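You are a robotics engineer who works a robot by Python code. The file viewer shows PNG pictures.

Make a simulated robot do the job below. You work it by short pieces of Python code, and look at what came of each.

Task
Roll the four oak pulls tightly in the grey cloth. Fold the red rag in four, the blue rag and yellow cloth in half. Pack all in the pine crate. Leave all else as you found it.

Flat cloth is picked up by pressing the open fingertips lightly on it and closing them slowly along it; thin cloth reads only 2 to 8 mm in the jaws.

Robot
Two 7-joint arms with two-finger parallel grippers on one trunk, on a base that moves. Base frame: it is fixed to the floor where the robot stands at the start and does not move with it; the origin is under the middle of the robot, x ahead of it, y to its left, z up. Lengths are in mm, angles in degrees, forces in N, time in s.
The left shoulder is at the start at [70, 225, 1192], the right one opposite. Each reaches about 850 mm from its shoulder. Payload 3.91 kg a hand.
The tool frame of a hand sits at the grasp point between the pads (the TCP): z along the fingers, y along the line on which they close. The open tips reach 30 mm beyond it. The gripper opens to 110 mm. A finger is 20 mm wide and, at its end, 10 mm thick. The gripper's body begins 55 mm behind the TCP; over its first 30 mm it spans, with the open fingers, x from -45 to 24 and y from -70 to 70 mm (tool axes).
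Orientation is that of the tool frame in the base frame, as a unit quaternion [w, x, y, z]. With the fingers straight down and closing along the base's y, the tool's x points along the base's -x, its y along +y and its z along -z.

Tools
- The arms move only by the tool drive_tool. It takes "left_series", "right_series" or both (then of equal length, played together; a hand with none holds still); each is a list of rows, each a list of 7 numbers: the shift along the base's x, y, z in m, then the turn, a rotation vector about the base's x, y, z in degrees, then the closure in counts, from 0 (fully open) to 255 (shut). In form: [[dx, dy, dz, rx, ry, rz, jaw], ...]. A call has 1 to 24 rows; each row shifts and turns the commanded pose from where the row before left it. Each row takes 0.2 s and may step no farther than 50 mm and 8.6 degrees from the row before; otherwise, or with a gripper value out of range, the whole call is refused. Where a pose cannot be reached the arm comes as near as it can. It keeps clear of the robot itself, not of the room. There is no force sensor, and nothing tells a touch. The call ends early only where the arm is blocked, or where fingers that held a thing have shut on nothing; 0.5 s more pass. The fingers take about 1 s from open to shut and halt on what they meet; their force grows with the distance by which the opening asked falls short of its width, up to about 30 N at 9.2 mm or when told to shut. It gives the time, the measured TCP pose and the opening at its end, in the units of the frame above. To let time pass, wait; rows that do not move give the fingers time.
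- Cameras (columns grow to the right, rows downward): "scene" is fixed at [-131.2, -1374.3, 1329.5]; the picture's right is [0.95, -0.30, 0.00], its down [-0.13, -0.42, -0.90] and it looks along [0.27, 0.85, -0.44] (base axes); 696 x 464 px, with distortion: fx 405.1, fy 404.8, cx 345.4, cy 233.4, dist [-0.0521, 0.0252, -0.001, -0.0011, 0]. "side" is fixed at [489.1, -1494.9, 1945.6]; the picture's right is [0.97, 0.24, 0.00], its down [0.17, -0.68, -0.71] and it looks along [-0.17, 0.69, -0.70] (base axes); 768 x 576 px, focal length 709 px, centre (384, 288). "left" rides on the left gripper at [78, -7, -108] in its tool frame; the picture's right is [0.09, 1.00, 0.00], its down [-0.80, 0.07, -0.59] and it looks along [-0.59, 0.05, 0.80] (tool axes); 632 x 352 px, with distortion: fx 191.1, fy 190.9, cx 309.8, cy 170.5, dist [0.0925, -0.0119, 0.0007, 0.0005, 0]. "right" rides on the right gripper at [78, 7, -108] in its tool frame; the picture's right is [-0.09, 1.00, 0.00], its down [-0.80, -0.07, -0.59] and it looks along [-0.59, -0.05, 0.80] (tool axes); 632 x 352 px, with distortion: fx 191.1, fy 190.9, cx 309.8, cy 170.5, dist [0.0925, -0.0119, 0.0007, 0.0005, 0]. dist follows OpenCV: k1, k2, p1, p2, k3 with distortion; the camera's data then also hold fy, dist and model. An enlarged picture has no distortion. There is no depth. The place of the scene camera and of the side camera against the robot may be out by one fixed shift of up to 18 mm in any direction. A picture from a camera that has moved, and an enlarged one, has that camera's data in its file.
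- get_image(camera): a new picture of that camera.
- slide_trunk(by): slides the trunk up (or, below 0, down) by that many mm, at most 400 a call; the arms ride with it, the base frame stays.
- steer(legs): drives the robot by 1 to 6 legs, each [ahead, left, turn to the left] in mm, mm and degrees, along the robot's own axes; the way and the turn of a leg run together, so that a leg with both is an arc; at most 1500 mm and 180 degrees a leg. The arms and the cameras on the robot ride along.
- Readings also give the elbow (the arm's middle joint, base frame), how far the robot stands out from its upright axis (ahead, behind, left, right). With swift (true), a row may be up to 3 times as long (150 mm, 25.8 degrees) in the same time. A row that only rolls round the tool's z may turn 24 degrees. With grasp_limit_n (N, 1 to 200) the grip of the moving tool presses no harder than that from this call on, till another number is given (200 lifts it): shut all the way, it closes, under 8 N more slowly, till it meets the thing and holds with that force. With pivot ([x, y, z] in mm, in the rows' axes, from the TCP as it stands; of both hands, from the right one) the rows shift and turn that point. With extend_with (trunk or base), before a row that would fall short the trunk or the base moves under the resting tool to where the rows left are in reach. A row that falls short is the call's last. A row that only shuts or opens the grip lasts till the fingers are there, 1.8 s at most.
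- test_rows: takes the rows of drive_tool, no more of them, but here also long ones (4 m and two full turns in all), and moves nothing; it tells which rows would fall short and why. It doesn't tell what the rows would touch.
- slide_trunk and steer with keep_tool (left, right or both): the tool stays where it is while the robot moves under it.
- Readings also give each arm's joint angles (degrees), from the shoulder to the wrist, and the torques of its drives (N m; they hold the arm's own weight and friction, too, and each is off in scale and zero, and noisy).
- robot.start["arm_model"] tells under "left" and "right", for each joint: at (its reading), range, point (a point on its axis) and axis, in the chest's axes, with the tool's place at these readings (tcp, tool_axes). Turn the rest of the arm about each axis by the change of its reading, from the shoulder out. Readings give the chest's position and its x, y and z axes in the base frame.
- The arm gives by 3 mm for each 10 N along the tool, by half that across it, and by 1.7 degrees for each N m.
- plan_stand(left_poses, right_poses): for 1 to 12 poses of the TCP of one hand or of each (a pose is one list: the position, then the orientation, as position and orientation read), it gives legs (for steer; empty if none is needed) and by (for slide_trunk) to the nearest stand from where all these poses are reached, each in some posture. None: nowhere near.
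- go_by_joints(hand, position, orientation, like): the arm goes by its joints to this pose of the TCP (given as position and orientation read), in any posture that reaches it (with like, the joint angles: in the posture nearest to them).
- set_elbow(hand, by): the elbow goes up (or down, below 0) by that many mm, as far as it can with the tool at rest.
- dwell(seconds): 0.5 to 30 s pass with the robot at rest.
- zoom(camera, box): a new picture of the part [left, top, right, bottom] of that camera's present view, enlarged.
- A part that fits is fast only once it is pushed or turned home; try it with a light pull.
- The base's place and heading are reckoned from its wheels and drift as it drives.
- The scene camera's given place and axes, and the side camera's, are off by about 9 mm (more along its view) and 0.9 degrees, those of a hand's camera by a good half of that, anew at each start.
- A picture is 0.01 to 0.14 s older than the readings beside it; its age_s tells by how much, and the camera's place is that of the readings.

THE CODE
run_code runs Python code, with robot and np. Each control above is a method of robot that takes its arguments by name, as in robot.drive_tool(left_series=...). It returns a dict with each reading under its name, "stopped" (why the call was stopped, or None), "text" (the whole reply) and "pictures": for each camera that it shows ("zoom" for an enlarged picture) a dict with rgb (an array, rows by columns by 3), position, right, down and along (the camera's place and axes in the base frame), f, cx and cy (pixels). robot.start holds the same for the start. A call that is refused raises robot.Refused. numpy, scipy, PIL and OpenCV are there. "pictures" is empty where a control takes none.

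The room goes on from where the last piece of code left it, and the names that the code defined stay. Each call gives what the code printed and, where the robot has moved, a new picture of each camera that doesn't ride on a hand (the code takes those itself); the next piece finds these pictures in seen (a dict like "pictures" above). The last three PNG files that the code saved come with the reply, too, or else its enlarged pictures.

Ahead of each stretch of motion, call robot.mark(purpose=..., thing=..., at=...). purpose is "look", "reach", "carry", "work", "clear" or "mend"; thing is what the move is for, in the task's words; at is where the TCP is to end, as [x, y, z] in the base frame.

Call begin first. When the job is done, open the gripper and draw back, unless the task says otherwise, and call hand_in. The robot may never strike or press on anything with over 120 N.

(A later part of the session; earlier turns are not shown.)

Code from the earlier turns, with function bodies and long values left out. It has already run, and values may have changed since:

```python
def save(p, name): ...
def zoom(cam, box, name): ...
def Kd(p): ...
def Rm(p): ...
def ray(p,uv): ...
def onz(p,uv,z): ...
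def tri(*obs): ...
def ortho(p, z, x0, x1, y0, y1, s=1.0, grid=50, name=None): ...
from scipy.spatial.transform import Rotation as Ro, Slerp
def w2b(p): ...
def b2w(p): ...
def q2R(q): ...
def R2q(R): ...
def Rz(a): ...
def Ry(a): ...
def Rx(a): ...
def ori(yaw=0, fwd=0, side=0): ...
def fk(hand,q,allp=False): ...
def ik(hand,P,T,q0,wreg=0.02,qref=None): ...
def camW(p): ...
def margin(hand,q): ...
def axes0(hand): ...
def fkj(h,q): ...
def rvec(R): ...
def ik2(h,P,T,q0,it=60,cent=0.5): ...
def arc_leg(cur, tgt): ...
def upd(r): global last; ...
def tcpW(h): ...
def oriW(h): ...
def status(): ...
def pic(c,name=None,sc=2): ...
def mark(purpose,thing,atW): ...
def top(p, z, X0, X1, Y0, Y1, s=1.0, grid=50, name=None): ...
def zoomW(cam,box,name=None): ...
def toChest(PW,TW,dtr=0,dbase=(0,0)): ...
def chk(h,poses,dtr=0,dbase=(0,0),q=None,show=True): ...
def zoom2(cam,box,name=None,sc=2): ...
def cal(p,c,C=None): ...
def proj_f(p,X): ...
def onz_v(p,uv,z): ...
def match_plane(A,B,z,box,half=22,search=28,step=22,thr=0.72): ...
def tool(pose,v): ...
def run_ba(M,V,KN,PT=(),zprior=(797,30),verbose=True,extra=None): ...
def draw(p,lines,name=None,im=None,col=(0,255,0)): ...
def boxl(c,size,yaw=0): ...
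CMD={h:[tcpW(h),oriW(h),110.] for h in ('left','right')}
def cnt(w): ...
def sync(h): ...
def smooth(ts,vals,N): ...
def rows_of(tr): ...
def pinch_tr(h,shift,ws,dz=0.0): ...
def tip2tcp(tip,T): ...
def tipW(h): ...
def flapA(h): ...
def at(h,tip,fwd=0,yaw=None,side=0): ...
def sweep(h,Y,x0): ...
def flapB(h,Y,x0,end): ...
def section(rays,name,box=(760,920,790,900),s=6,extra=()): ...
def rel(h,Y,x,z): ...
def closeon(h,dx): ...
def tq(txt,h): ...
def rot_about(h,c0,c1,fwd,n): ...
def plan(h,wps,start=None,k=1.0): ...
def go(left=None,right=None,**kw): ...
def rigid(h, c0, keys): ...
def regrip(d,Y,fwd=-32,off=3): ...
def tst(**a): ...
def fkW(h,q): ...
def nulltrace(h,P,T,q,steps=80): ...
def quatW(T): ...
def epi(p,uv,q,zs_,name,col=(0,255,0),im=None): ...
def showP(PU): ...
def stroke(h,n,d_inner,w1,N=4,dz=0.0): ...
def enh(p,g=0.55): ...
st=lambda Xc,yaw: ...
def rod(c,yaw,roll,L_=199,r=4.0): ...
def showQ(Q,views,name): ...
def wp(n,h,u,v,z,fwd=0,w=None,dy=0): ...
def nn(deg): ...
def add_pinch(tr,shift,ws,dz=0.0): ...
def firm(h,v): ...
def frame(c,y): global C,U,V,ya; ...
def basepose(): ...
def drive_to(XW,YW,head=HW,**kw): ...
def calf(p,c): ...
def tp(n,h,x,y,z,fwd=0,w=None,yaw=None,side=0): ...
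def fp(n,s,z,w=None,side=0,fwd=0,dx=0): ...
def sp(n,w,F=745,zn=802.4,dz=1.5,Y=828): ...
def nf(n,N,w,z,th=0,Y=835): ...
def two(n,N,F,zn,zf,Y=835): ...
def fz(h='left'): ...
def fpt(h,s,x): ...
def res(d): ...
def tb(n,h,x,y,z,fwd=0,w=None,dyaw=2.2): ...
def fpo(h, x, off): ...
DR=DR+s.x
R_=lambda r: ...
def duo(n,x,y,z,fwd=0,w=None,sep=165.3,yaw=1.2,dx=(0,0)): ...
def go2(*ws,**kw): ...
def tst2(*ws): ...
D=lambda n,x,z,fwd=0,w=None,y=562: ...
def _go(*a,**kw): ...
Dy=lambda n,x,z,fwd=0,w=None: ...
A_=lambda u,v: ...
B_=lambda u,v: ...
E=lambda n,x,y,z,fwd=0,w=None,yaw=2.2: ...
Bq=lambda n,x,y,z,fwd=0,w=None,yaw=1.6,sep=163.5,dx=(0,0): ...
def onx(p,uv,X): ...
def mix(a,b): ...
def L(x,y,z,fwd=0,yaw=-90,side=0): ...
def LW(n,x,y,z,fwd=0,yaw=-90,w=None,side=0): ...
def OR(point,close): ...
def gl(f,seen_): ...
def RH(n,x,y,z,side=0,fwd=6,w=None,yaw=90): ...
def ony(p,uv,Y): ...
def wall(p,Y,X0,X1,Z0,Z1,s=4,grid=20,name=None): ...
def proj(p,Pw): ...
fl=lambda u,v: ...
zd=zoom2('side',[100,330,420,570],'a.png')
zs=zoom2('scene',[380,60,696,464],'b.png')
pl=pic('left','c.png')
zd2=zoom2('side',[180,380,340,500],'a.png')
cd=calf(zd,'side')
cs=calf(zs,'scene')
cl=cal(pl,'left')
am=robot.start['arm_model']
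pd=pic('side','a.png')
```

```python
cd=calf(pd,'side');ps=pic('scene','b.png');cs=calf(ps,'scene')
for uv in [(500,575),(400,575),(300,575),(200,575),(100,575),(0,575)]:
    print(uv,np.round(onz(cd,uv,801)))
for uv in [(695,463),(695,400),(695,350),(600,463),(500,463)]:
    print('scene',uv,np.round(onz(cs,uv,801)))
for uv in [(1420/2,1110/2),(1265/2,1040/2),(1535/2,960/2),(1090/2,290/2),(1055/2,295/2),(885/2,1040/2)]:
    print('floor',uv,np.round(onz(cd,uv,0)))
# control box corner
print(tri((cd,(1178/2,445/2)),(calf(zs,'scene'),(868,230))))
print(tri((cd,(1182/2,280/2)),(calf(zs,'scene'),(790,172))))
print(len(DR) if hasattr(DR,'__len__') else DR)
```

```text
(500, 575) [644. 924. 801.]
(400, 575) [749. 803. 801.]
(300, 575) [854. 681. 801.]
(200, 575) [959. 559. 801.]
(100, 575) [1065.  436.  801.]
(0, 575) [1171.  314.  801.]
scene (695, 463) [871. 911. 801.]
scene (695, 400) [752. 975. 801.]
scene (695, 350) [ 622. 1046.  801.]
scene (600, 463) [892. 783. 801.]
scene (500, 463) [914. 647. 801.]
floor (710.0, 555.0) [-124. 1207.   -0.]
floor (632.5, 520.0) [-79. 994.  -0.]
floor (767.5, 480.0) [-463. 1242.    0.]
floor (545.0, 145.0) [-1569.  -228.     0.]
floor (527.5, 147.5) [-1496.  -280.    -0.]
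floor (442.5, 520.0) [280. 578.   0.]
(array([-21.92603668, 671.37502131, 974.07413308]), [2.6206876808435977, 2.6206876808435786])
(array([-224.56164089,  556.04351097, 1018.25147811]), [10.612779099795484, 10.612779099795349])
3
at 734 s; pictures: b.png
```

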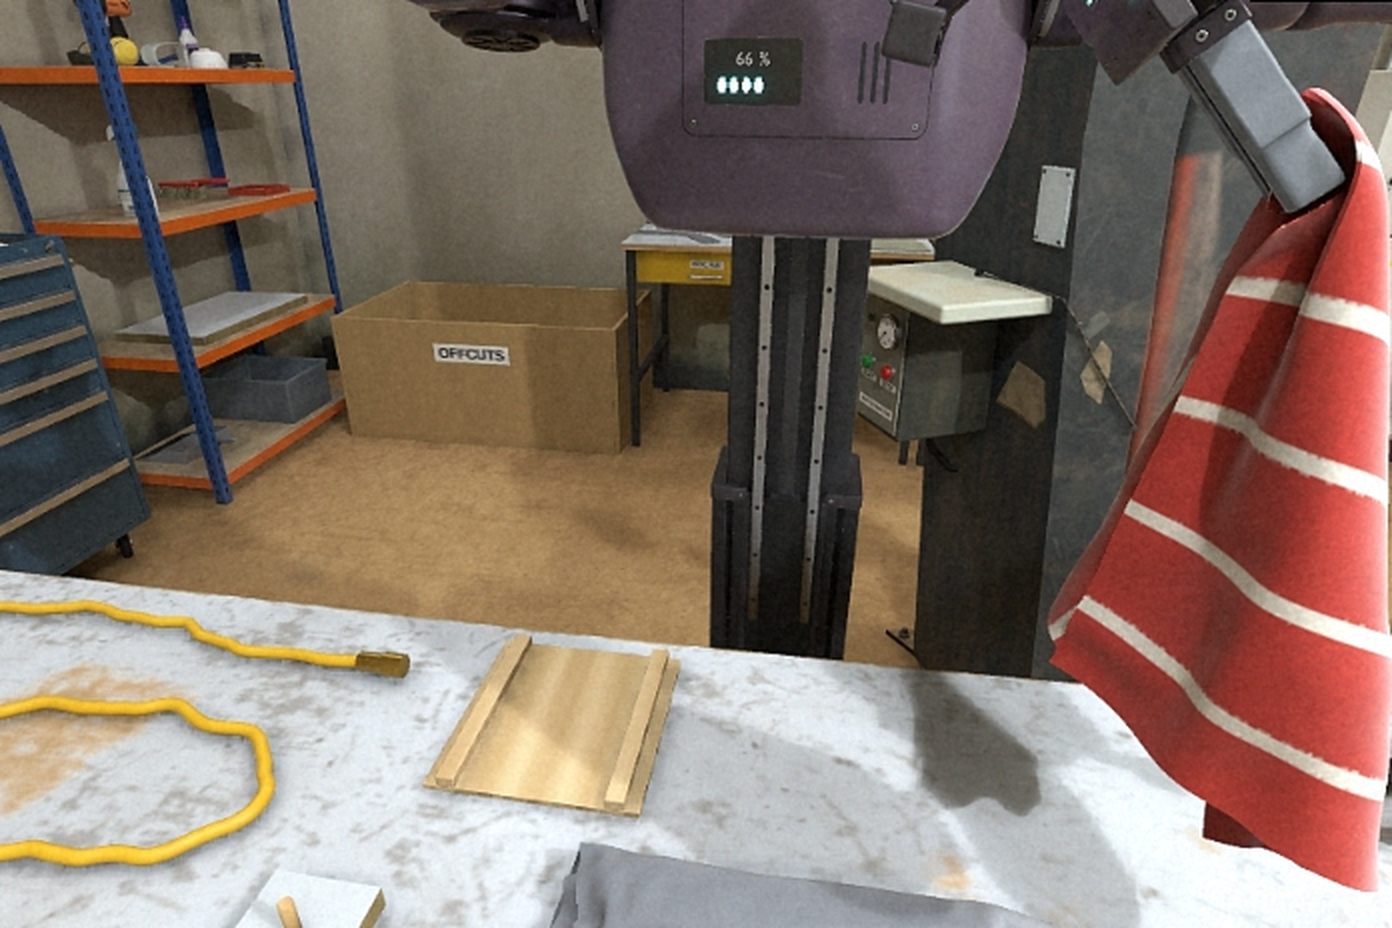

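```python
def HP(h,x,y,z,fwd,yaw,side): return at(h,np.array([x,y,z],float),fwd,yaw,side)
def show(h,poses,base,chest,q=None):
    db=(base[0]-577.2,base[1]-463.7);dtr=chest-last['chest position'][2]
    q=np.array(last[h+'_joint angles']) if q is None else q
    prev=None
    for P,T in poses:
        if prev is None:
            P0,T0=tcpW(h)+[db[0],db[1],dtr],oriW(h)
        else: P0,T0=prev
        sl=Slerp([0,1],Ro.from_matrix([T0,T]));worst=0
        for s in np.linspace(0,1,9)[1:]:
            p,t=toChest(P0+(np.array(P)-P0)*s,sl(s).as_matrix(),dtr,db)
            q,e,el=ik2(h,p,t,q,it=25);worst=max(worst,e)
        print(h,np.round(P),'err %.0f worst %.0f margin %.0f'%(e,worst,margin(h,q)),np.round(q),'elbow',np.round(el))
        prev=(np.array(P,float),T)
    return q
for base,chest in (((330,780),1397),((330,780),1300)):
    print(base,chest)
    ql=show('left',[HP('left',800,900,1170,5,-130,0),HP('left',930,740,1170,20,-180,0),HP('left',930,790,1110,20,-180,0),HP('left',930,960,960,20,-180,0),HP('left',930,765,812,15,-180,25),HP('left',930,730,850,15,-180,25),
       HP('left',700,890,950,30,-130,0),HP('left',600,897,820,60,-90,0),HP('left',640,897,797,60,-90,0),HP('left',720,897,1000,30,-90,0),HP('left',780,897,1200,20,-90,0)],base,chest)
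    qr=show('right',[HP('right',700,700,1170,0,45,0),HP('right',625,740,1170,0,0,0),HP('right',625,790,1110,0,0,0),HP('right',625,960,960,0,0,10),HP('right',625,765,812,0,0,25),HP('right',625,730,850,0,0,25),
       HP('right',600,770,860,30,45,0),HP('right',600,770,820,60,90,0),HP('right',640,770,797,60,90,0),HP('right',720,770,1000,30,90,0),HP('right',780,770,1200,20,90,0)],base,chest)
```

```text
(330, 780) 1397
left [ 797.  900. 1200.] err 0 worst 0 margin 11 [ 119.   28. -113.  106.  -73.   17.   35.] elbow [310. 351. 126.]
left [ 920.  740. 1198.] err 0 worst 0 margin 16 [ 111.   -5. -114.   67.  -68.   10.  -17.] elbow [346. 181. 101.]
left [ 920.  790. 1138.] err 0 worst 0 margin 16 [ 101.    5. -109.   74.  -68.   -3.  -22.] elbow [362. 235.  54.]
left [920. 960. 988.] err 0 worst 0 margin 27 [ 75.  32. -97.  77. -57. -22. -51.] elbow [323. 369. -70.]
left [922. 753. 838.] err 122 worst 122 margin 0 [  49.  -23.  -58.    2.   -0.  -61. -131.] elbow [ 276.   95. -170.]
left [922. 718. 876.] err 186 worst 186 margin 0 [  51.  -23.  -56.    2.   -0.  -66. -130.] elbow [ 285.   95. -159.]
left [685. 890. 976.] err 0 worst 28 margin 20 [ 15.  46. -65. 124. -15. -76. -44.] elbow [ 134.  431. -212.]
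left [574. 897. 835.] err 0 worst 0 margin 18 [-19.  26. -72.  87.  66.  -7. -61.] elbow [ -19.  343. -264.]
left [614. 897. 812.] err 0 worst 0 margin 31 [-22.  20. -58.  82.  53.  -2. -64.] elbow [ -31.  315. -271.]
left [ 705.  897. 1026.] err 0 worst 0 margin 17 [  8.  35. -65. 127.  61. -83. -83.] elbow [ 112.  383. -254.]
left [ 770.  897. 1228.] err 116 worst 116 margin 0 [  23.    4.  -27.  128.    8. -115.  -71.] elbow [ 200.  239. -269.]
right [ 700.  700. 1200.] err 0 worst 0 margin 12 [ 123.   33. -111.  125.  -72.   21.  138.] elbow [ 290. -368.  139.]
right [ 625.  740. 1200.] err 158 worst 158 margin 0 [106.  27. -88. 134. -84.  16. 172.] elbow [ 333. -339.   78.]
right [ 625.  790. 1140.] err 171 worst 171 margin 0 [ 93.  15. -91. 124. -84.   2. 172.] elbow [ 361. -281.   19.]
right [625. 955. 990.] err 8 worst 167 margin 0 [ 52.  -6. -82.  84. -84. -38. 172.] elbow [ 302. -171. -179.]
right [625. 752. 839.] err 0 worst 0 margin 39 [ 12.  37. -59.  97. -45. -32. 107.] elbow [ 128. -388. -242.]
right [625. 717. 877.] err 0 worst 0 margin 31 [  6.  42. -48. 106. -53. -33. 109.] elbow [ 104. -411. -230.]
right [585. 770. 886.] err 0 worst 0 margin 29 [  42.   26. -118.  110.    5.  -82.   67.] elbow [ 247. -340. -209.]
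right [574. 770. 835.] err 0 worst 0 margin 8 [  41.   -3. -139.   81.  -47. -103.   98.] elbow [ 251. -195. -235.]
right [614. 770. 812.] err 0 worst 0 margin 3 [  44.   -7. -144.   75.  -45.  -93.  100.] elbow [ 263. -174. -222.]
right [ 705.  770. 1026.] err 0 worst 0 margin 23 [ 10.  21. -47. 120. -51. -92.  13.] elbow [ 128. -318. -277.]
right [ 770.  770. 1228.] err 112 worst 112 margin 0 [  26.   -2.  -35.  122.    3. -115.  -55.] elbow [ 214. -201. -260.]
(330, 780) 1300
left [ 797.  900. 1200.] err 0 worst 0 margin 9 [ 135.   25. -116.  103.  -75.   33.   32.] elbow [271. 339. 191.]
left [ 920.  740. 1198.] err 0 worst 0 margin 15 [ 125.   -8. -117.   65.  -69.   25.  -18.] elbow [313. 170. 161.]
left [ 920.  790. 1138.] err 0 worst 0 margin 15 [ 117.    3. -113.   75.  -69.   12.  -19.] elbow [338. 228. 128.]
left [920. 960. 988.] err 0 worst 0 margin 20 [  93.   33. -106.   86.  -64.  -12.  -40.] elbow [328. 377.   8.]
left [922. 753. 838.] err 22 worst 22 margin 0 [  53.  -23.  -55.   17.  -12.  -76. -124.] elbow [ 289.   95. -153.]
left [922. 718. 876.] err 89 worst 89 margin 0 [  55.  -23.  -53.   18.   -8.  -81. -128.] elbow [ 295.   96. -145.]
left [685. 890. 976.] err 0 worst 0 margin 7 [ -3.  35. -42. 137.  -7. -91. -73.] elbow [  68.  387. -255.]
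left [574. 897. 835.] err 0 worst 0 margin 0 [  51.   18. -136.  113.  -55. -115.   97.] elbow [ 284.  308. -191.]
left [614. 897. 812.] err 0 worst 0 margin 8 [  56.   14. -138.  106.  -58. -107.  104.] elbow [ 301.  286. -178.]
left [ 705.  897. 1026.] err 0 worst 0 margin 5 [  -9.   11.  -22.  139.  -32. -100.  -37.] elbow [  37.  275. -296.]
left [ 770.  897. 1228.] err 280 worst 280 margin 0 [  41.   -6.  -21.  126.    4. -115.  -72.] elbow [ 278.  191. -211.]
right [ 700.  700. 1200.] err 0 worst 0 margin 9 [ 139.   33. -109.  122.  -75.   38.  135.] elbow [ 245. -367.  195.]
right [ 625.  740. 1200.] err 148 worst 148 margin 0 [123.  28. -84. 130. -84.  36. 172.] elbow [ 294. -347.  153.]
right [ 625.  790. 1140.] err 182 worst 182 margin 0 [110.  17. -84. 126. -84.  21. 172.] elbow [ 341. -289.  104.]
right [625. 955. 990.] err 119 worst 189 margin 0 [ 70.  -8. -83.  94. -84. -22. 172.] elbow [ 344. -161.  -96.]
right [625. 752. 839.] err 0 worst 99 margin 29 [ 30.  46. -71. 115. -54. -31. 133.] elbow [ 183. -423. -189.]
right [625. 717. 877.] err 0 worst 0 margin 22 [ 25.  52. -60. 122. -61. -28. 135.] elbow [ 161. -448. -173.]
right [585. 770. 886.] err 119 worst 119 margin 0 [  77.  -11. -127.  120.  -84.  -49.  172.] elbow [ 348. -149.  -73.]
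right [574. 770. 835.] err 4 worst 247 margin 0 [  43.   10. -125.  105.  -49. -115.   84.] elbow [ 262. -261. -224.]
right [614. 770. 812.] err 0 worst 0 margin 8 [  48.    8. -128.   99.  -50. -107.   89.] elbow [ 283. -247. -207.]
right [ 705.  770. 1026.] err 0 worst 0 margin 8 [   7.   15.  -44.  132.  -23. -107.  -21.] elbow [ 117. -285. -289.]
right [ 770.  770. 1228.] err 258 worst 258 margin 0 [  43.  -10.  -31.  120.    4. -115.  -59.] elbow [ 281. -160. -200.]
at 734 s; pictures: none, as the robot has not moved
```

```python
zl=zoom2('left',[220,100,320,200],'a.png')
print(zl['rgb'].shape)
czl=cal(zl,'left');cd2=calf(zd2,'side')
```

```text
(702, 1264, 3)
at 734 s; pictures: a.png
```

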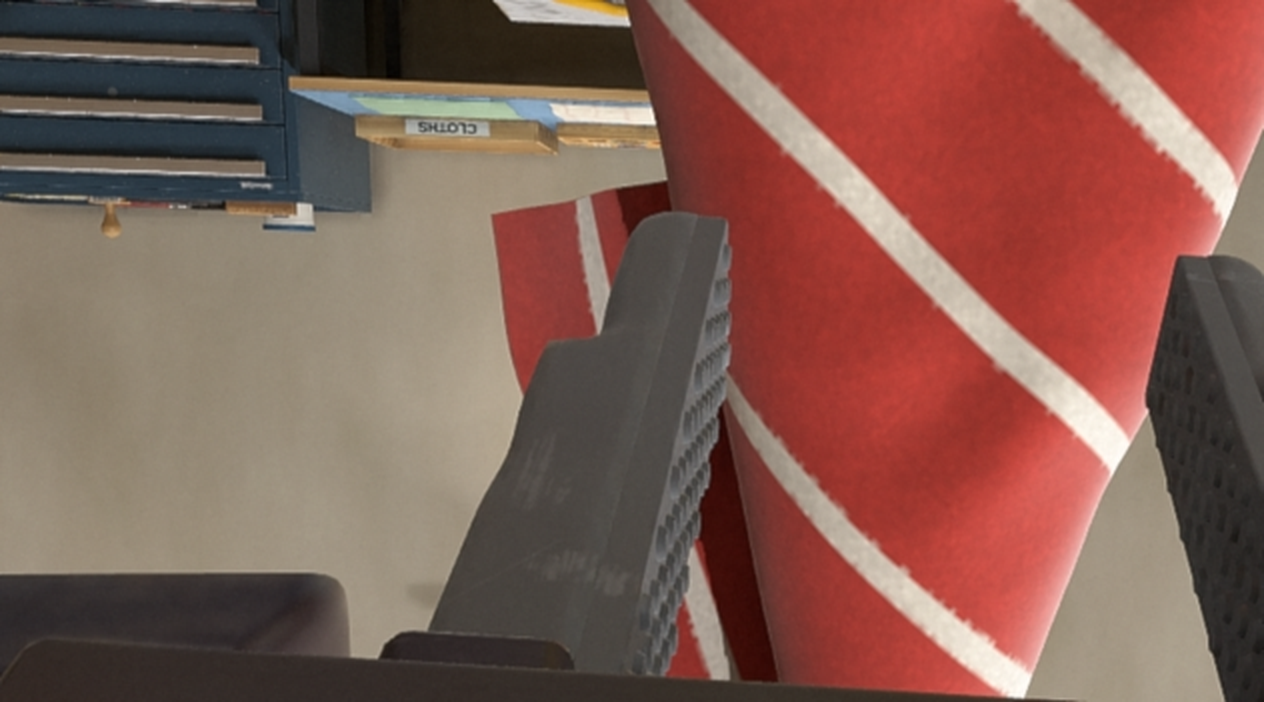

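```python
def epi(p1,uv,p2,poly):
    best=None;poly=np.array(poly,float)
    for a,b in zip(poly[:-1],poly[1:]):
        for s in np.linspace(0,1,41):
            x,r=tri((p1,uv),(p2,a+(b-a)*s))
            if best is None or r[0]<best[1]: best=(x,r[0],a+(b-a)*s)
    return np.round(best[0],1),round(best[1],2),np.round(best[2])
Bc,r=tri((cd2,(1165,1096)),(czl,(492,214)));print(Bc,r)
S1,r=tri((cd2,(930,1090)),(czl,(583,198)));print(S1,r,np.linalg.norm(S1-Bc))
edge=[(1165,1096),(1100,955),(1060,915),(1000,850),(900,695),(800,588),(700,478),(600,403)]
for uv in [(505,320),(513,365),(523,392)]:
    print(epi(czl,uv,cd2,edge))
stripe=[(930,1090),(895,1030),(850,960),(790,920),(700,840),(600,760),(560,730)]
for uv in [(590,260),(598,320),(700,600),(715,670)]:
    print('stripe',epi(czl,uv,cd2,stripe))
print(onz(cd2,(1165,1096),1054))
# body near silhouette
o,v=ray(czl,(690,300));print(o,v,o+v*(o[1]-740)/-v[1])
```

```text
[ 835.13659086  697.10717148 1053.6373912 ] [0.04368511176533604, 0.043685111765364826]
[ 854.64937313  668.26858813 1047.78403082] [0.177504192177519, 0.1775041921771414] 35.30827650228407
(array([ 820.5,  579.5, 1084.8]), 0.01, array([660., 448.]))
(array([ 838.2,  688.4, 1091.8]), 0.0, array([1080.,  935.]))
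(array([ 839.9,  683.4, 1099.3]), 0.0, array([1040.,  894.]))
stripe (array([ 856.2,  665.2, 1064.3]), 0.0, array([ 893., 1026.]))
stripe (array([ 858. ,  661.4, 1080.8]), 0.16, array([850., 960.]))
stripe (array([ 886. ,  652.8, 1164.2]), 0.01, array([566., 734.]))
stripe (array([ 890.4,  672. , 1180.3]), 0.01, array([620., 776.]))
[ 835.20967683  697.27659911 1054.        ]
[ 889.72775569 1052.91962533 1064.96215532] [-0.01622577 -0.9995534   0.02509443] [ 884.6481263   740.         1072.81820286]
at 734 s; pictures: none, as the robot has not moved
```

```python
un=lambda v: np.array(v,float)/np.linalg.norm(v)
e1=un(S1-Bc);e2=un(np.array([838.2,688.4,1091.8])-Bc);e2=un(e2-e1*(e1@e2))
def flapT(e1,e2,a):
    a=np.radians(a);z=np.cos(a)*e1-np.sin(a)*e2;x=-(np.cos(a)*e2+np.sin(a)*e1);return np.c_[x,np.cross(z,x),z]
print(e1,e2)
for a in (0,10,20):
    TB=flapT(e1,e2,a);tipB=Bc+14*e2+27*e1
    print(a,np.round(TB[:,2],2),np.round(tipB))
    chk('left',[(tip2tcp(tipB-75*TB[:,2],TB),TB),(tip2tcp(tipB,TB),TB)])
    print(tst(left=[(6,tip2tcp(tipB-75*TB[:,2],TB),TB,36),(3,tip2tcp(tipB,TB),TB,36)]))
```

```text
[ 0.55264046 -0.81676554 -0.16577871] [ 0.04322838 -0.17055414  0.98439961]
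0 [ 0.55 -0.82 -0.17] [ 851.  673. 1063.]
left [ 793.  758. 1080.] err 0 worst 0 margin 23 [  41.  105. -124.  120.   36.   51.   39.] elbow [ 17. 522.  39.]
left [ 834.  697. 1068.] err 0 worst 0 margin 21 [  5.  94. -86. 123.  39.  38.  39.] elbow [ 67. 529.   3.]
every row is in reach
10 [ 0.54 -0.77 -0.33] [ 851.  673. 1063.]
left [ 794.  754. 1098.] err 0 worst 0 margin 13 [  47.  119. -119.  131.   13.   43.   32.] elbow [-33. 500.  80.]
left [ 835.  696. 1073.] err 0 worst 0 margin 13 [ 11. 102. -89. 131.  29.  28.  36.] elbow [ 59. 526.  40.]
every row is in reach
20 [ 0.5  -0.71 -0.49] [ 851.  673. 1063.]
left [ 798.  747. 1115.] err 0 worst 0 margin 4 [  50.  128. -111.  140.   -2.   33.   31.] elbow [-69. 476. 103.]
left [ 836.  694. 1078.] err 0 worst 0 margin 6 [ 19. 107. -90. 138.  18.  18.  37.] elbow [ 43. 520.  66.]
every row is in reach
at 734 s; pictures: scene, side
```

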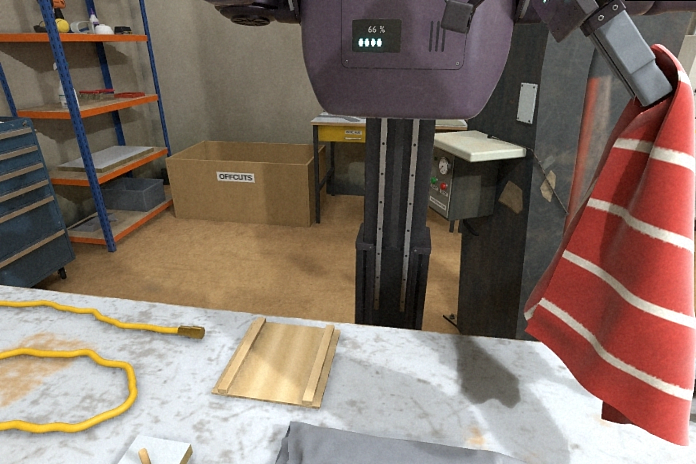

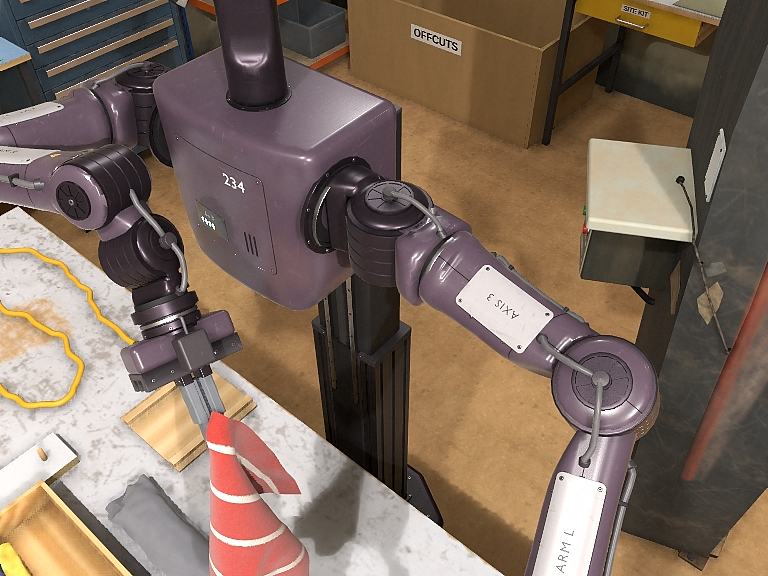

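```python
TB=flapT(e1,e2,4);tipB=Bc+14*e2+27*e1
mark('mend','red rag',tip2tcp(tipB,TB))
Tm=Slerp([0,1],Ro.from_matrix([CMD['left'][1],TB]))(0.65).as_matrix()
go(left=[(4,tip2tcp((828,795,1076),Tm),Tm,42),(3,tip2tcp(tipB-52*TB[:,2],TB),TB,38)])
pl=pic('left','a.png');zd=zoom2('side',[200,390,400,540],'b.png')
cl=cal(pl,'left');cd=calf(zd,'side')
print(proj(cl,Bc)*2,proj(cd,Bc),proj(cd,tipW('left')))
```

```text
left t 736.5 [ 805.5  738.8 1082.4] off [-0.2  0.3  0.3] rot [-0.1 -0.   0.2] w 37.6 q [97, 135, -143, 125, -30, 45, 14] tq [-1.97, -1.15, 6.42, 4.17, 0.43, 0.77, 0.03]
[628. 228.] [778. 800.] [892. 746.]
at 737 s; pictures: scene, side, a.png, b.png
```

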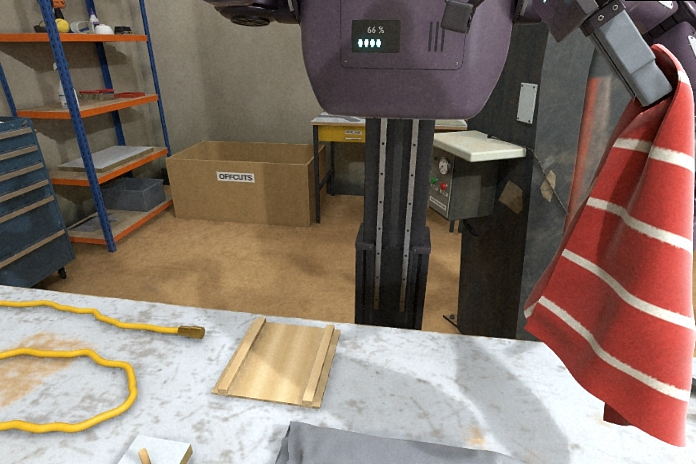

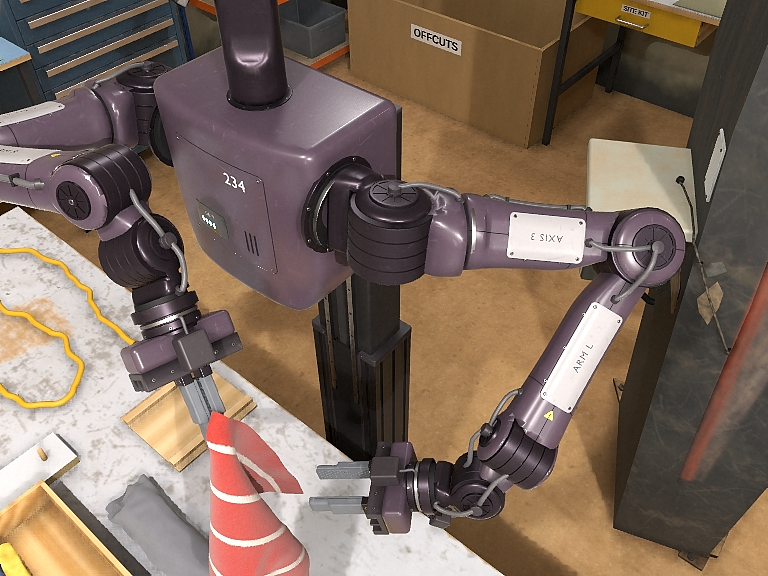

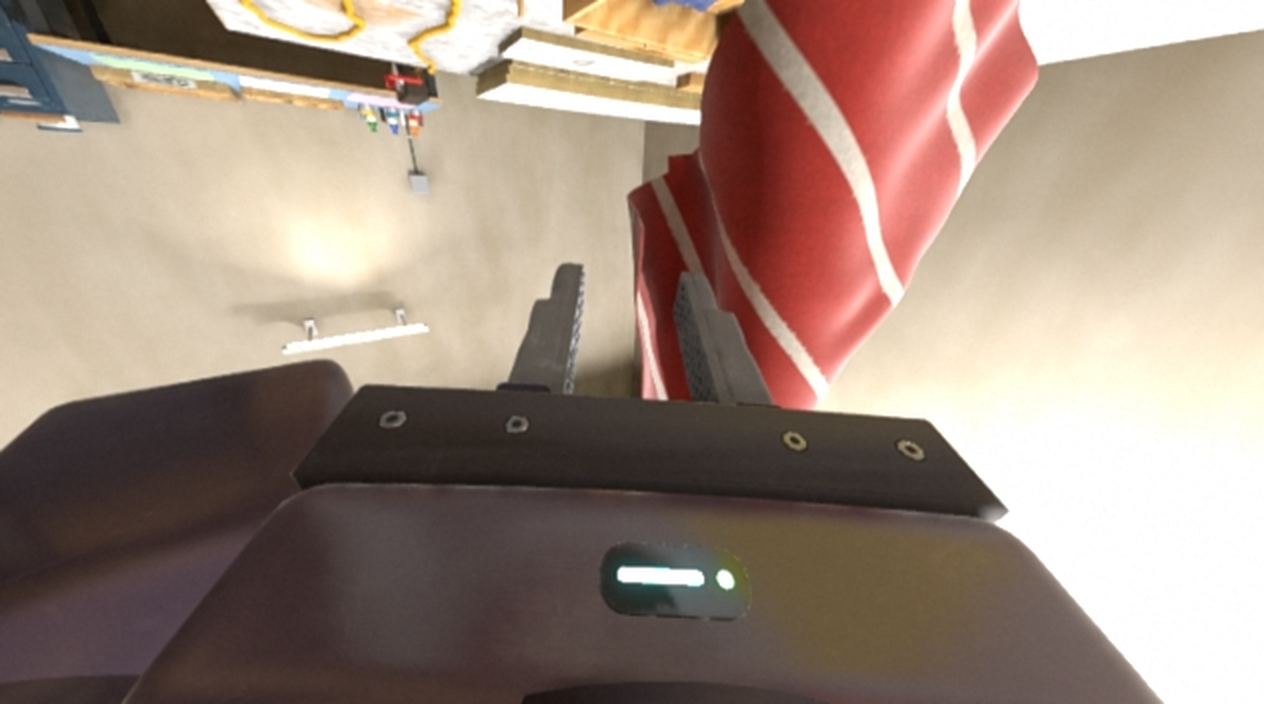

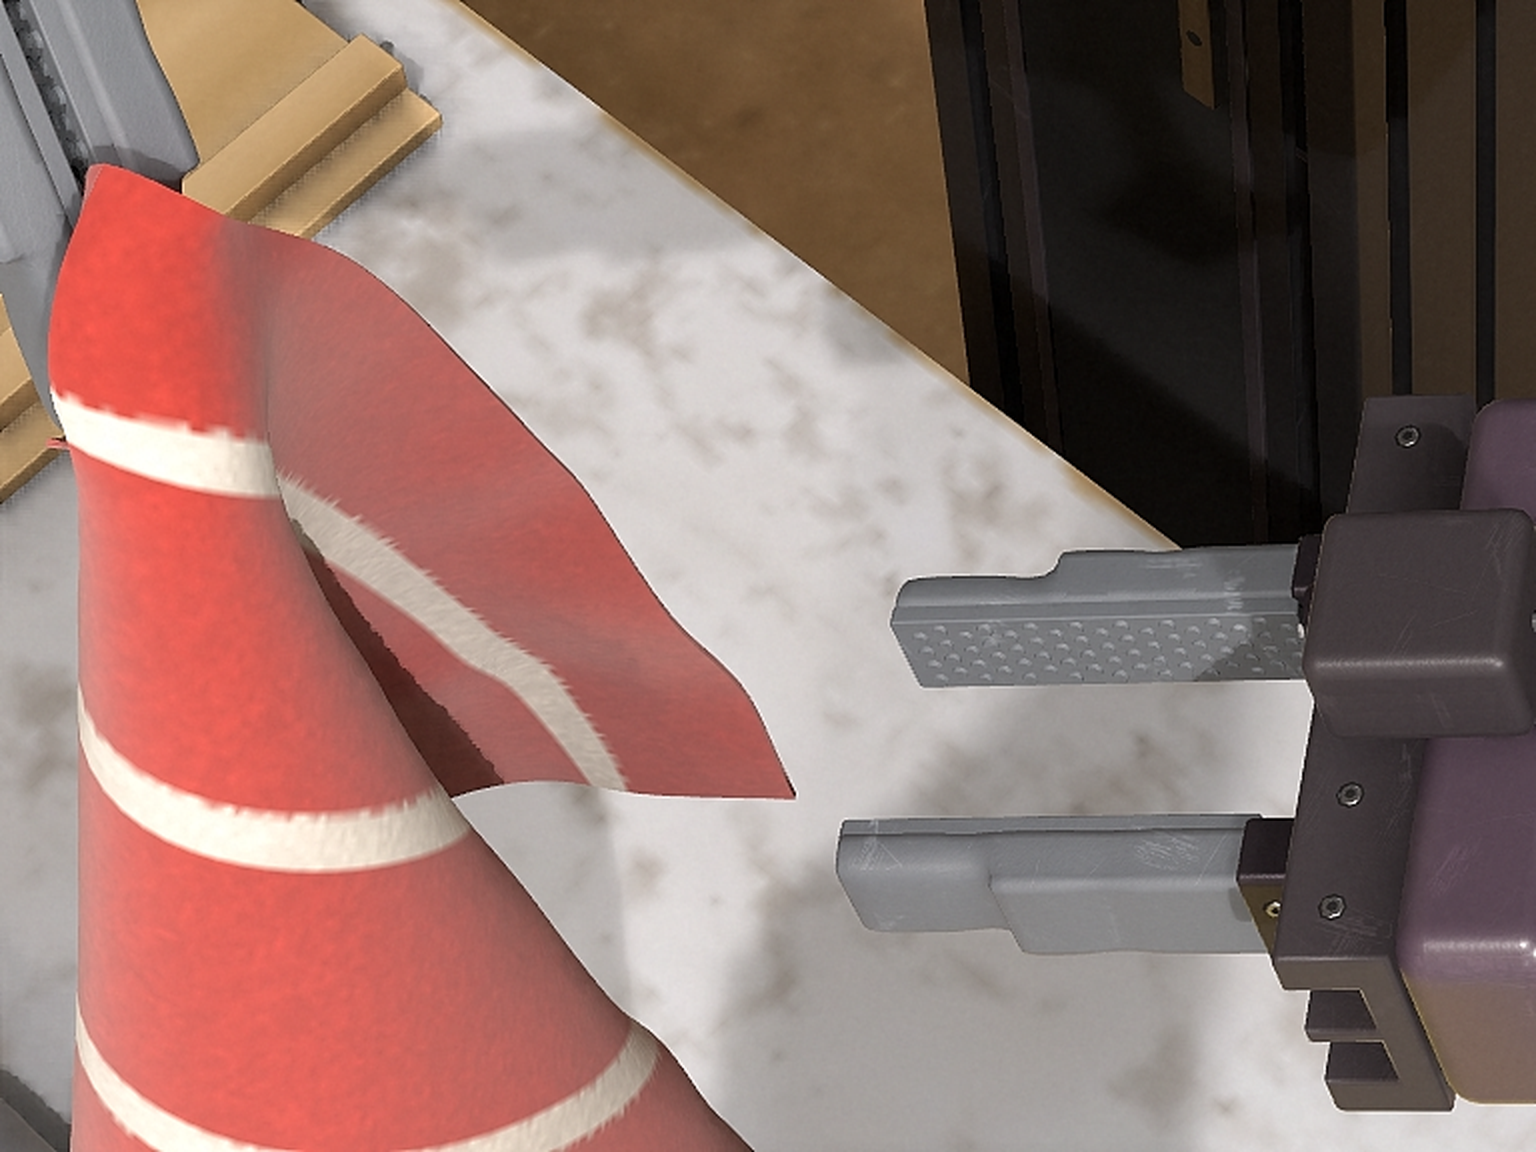

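```python
zl=zoom2('left',[280,60,380,160],'a.png');czl=cal(zl,'left')
print(tri((cd,(796,798)),(cl,(629/2,197/2))))
print(tri((cd,(606,790)),(cl,(656/2,180/2))))
print(proj(czl,Bc),proj(czl,S1))
```

```text
(array([ 831.87286168,  696.29591203, 1042.59788233]), [3.0955003676567237, 3.0955003676569417])
(array([ 857.59092047,  673.46952155, 1039.73438001]), [9.85036168325344, 9.850361683253253])
[523. 372.] [514. 298.]
at 737 s; pictures: a.png
```

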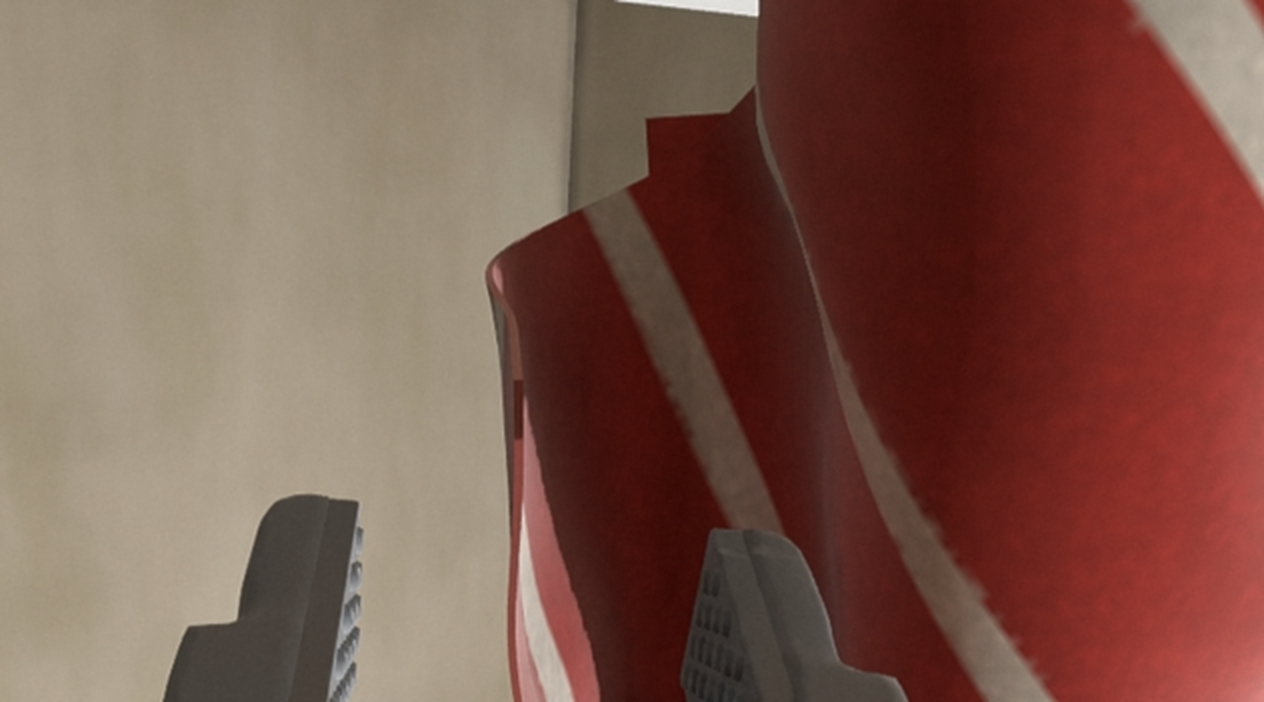

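```python
Bc,r=tri((cd,(796,798)),(czl,(518,380)));print(Bc,r)
tipB=Bc+14*e2+27*e1
mark('mend','red rag',tip2tcp(tipB,TB))
go(left=[(3,tip2tcp(tipB,TB),TB,30),(3,None,None,0)])
pl=pic('left','a.png');zd=zoom2('side',[200,390,400,540],'b.png')
```

```text
[ 832.89863951  699.34401011 1054.11573732] [0.054565229344226744, 0.05456522934415271]
left t 741.8 [ 831.7  699.3 1070.8] off [-0.3  0.3  0.4] rot [-0.1 -0.   0.2] w 2.0 q [32, 99, -110, 126, 32, 36, 36] tq [3.61, 10.23, 4.0, 4.46, 1.18, 0.77, 0.05]
at 742 s; pictures: scene, side, a.png, b.png
```

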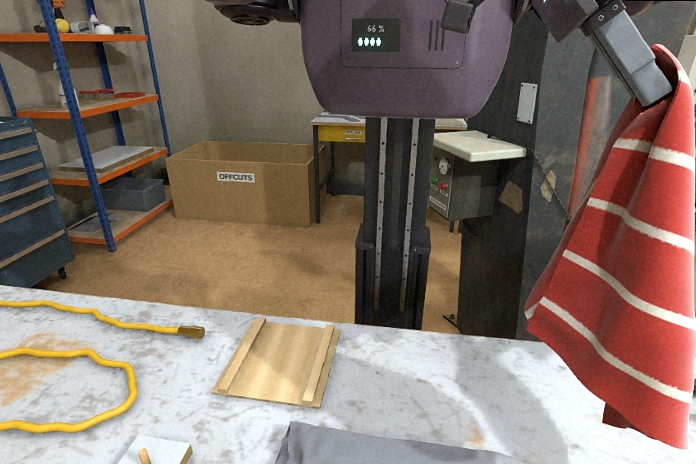

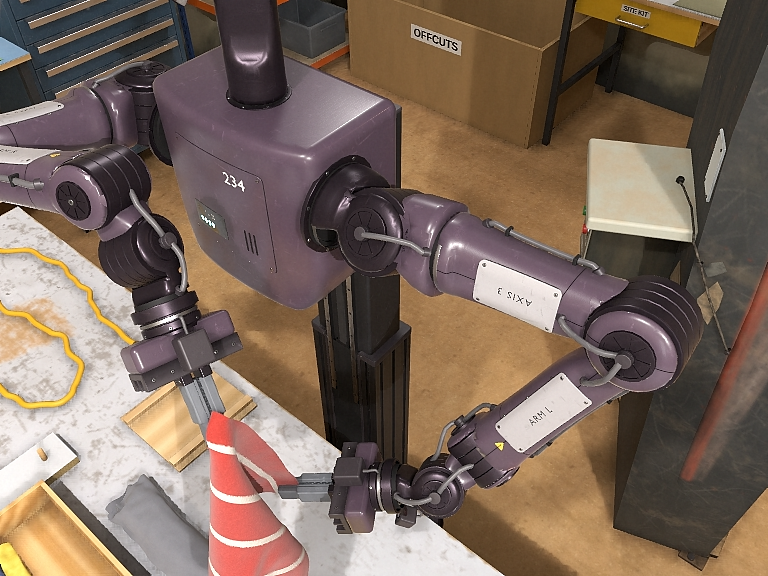

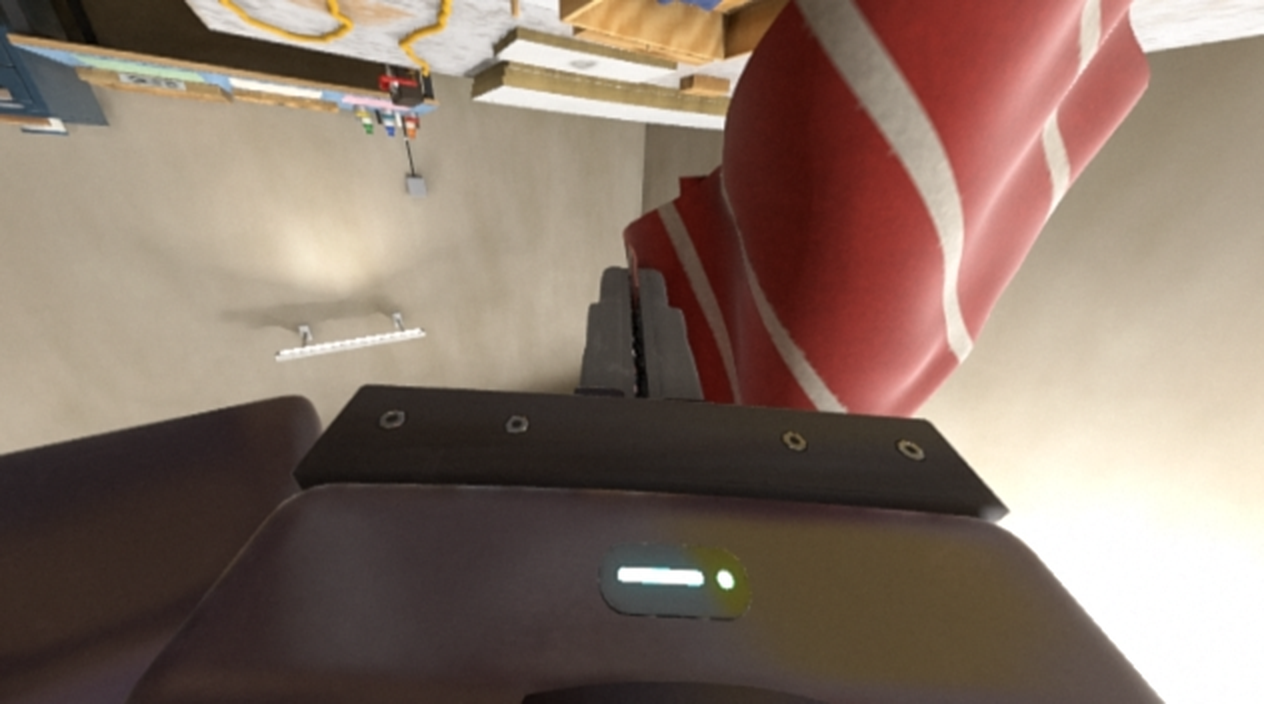

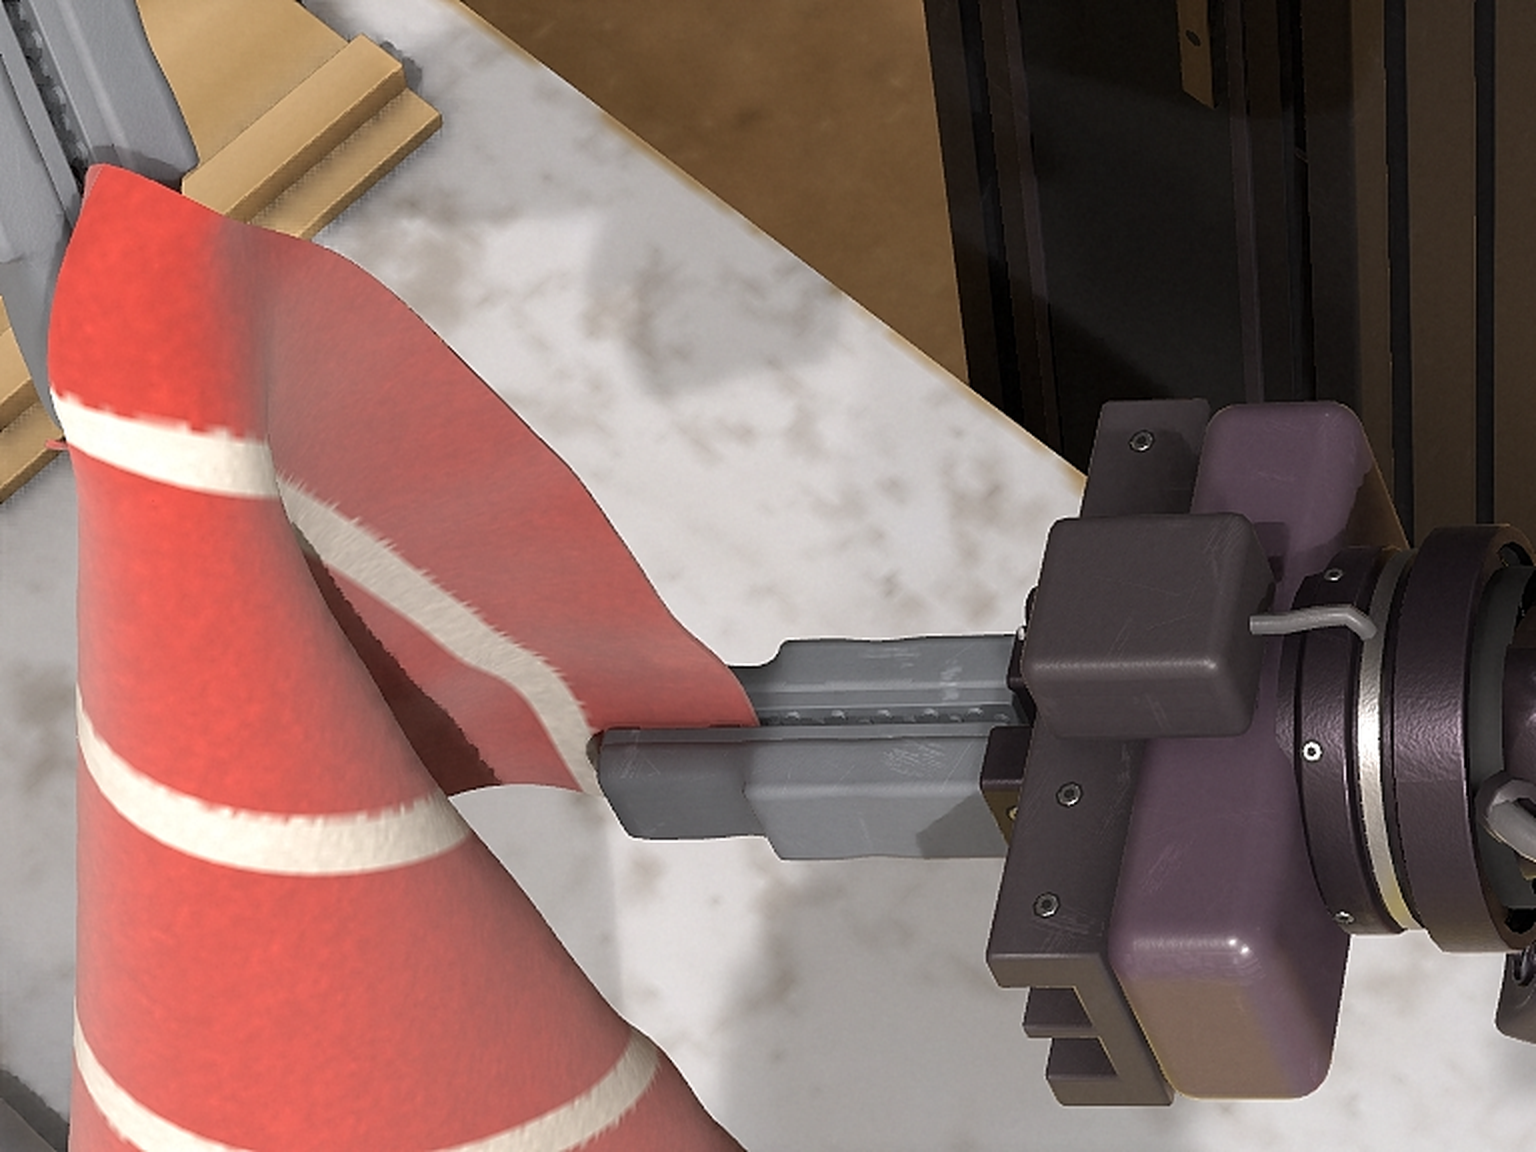

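```python
wl=[(5,)+(lambda T:(tip2tcp((880,715,1160),T),T))(Slerp([0,1],Ro.from_matrix([CMD['left'][1],ori(-90,10,0)]))(0.5).as_matrix())+(None,),LW(7,905,640,1215,fwd=10,side=0)]
wr=[RH(5,915,575,1280,side=15,fwd=10),RH(7,905,358,1215,side=-18,fwd=10)]
go(left=wl,right=wr,test=True)
```

```text
left rows 14 max step 25.4 mm 8.1 deg
right rows 14 max step 32.7 mm 5.1 deg
  own ik left min margin 0 max err 97.2 [-23. 139.  49. 144. -58.  25.  93.]
  own ik right min margin 9 max err 0.0 [ 142.   16. -112.  135.  -73.   30.  108.]
left hand would fall short: row 5, 7, 8, 9, 10, 11, 12, 13, 14 (row 5: joint 4 at its end (1 is at the shoulder); short by 20.0 mm and 7.0 degrees; the last pose is in reach with the trunk moved by -200.0 mm; with extend_with the robot looks for a place from which the rows are in reach)
at 742 s; pictures: scene, side
```

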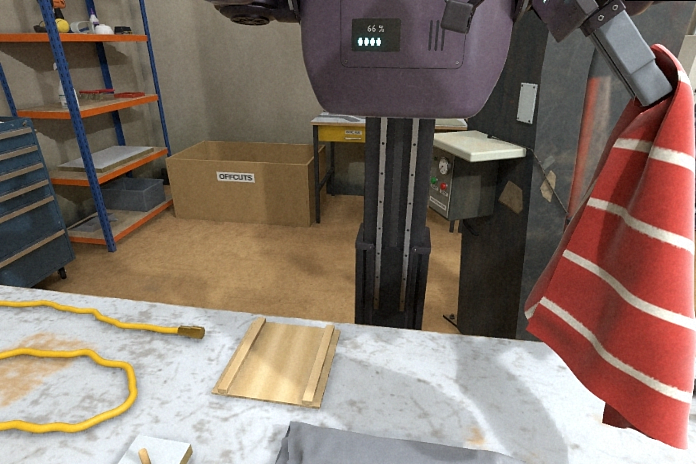

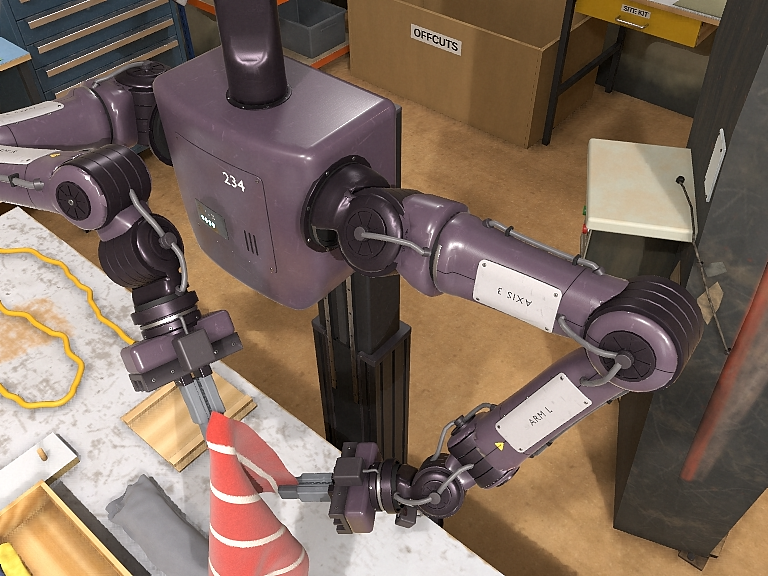

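```python
Th=Slerp([0,1],Ro.from_matrix([CMD['left'][1],ori(-90,4,0)]))(0.5).as_matrix()
wl=[(6,tip2tcp((925,715,1140),Th),Th,None),LW(7,960,635,1205,fwd=4,side=0)]
wr=[RH(6,940,580,1280,side=15,fwd=8),RH(7,960,350,1205,side=-18,fwd=4)]
go(left=wl,right=wr,test=True)
```

```text
left rows 13 max step 25.7 mm 7.9 deg
right rows 13 max step 41.4 mm 6.0 deg
  own ik left min margin 0 max err 35.2 [ 125.   44. -108.  127.  -81.   20.   79.]
  own ik right min margin 10 max err 0.0 [ 138.   16. -121.  122.  -74.   31.   94.]
every row is in reach
at 742 s; pictures: scene, side
```

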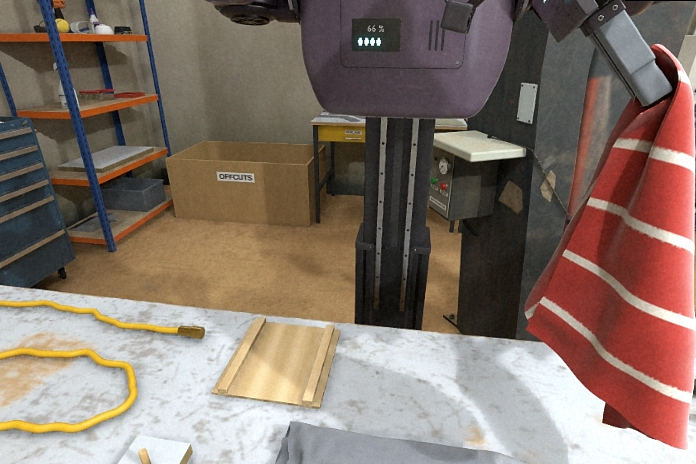

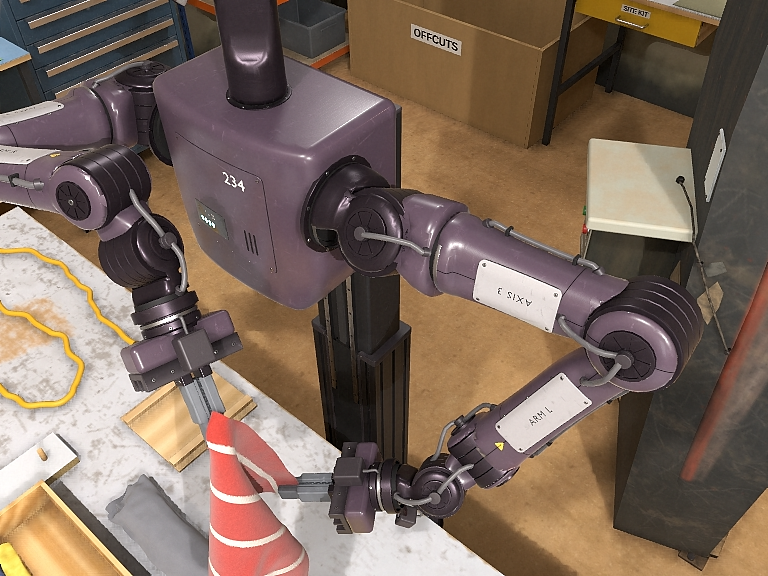

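```python
mark('mend','red rag',wl[-1][1])
go(left=wl,right=wr)
zs=zoom2('scene',[150,20,620,464],'a.png')
```

```text
left t 746.0 [ 957.9  635.1 1235.7] off [-0.   0.1  0.8] rot [-0.2 -0.3  0.1] w 2.0 q [122, 46, -104, 128, -84, 19, 79] tq [11.7, -1.39, 8.53, -3.84, -0.09, -0.05, -0.08]
right t 746.0 [ 957.8  359.7 1233.2] off [-0.1  0.4 -0.3] rot [-0.1  0.2 -0.1] w 2.0 q [141, 14, -122, 122, -71, 33, 95] tq [16.69, 1.57, 4.89, -6.46, -0.88, 0.1, -0.04]
at 747 s; pictures: scene, side, a.png
```

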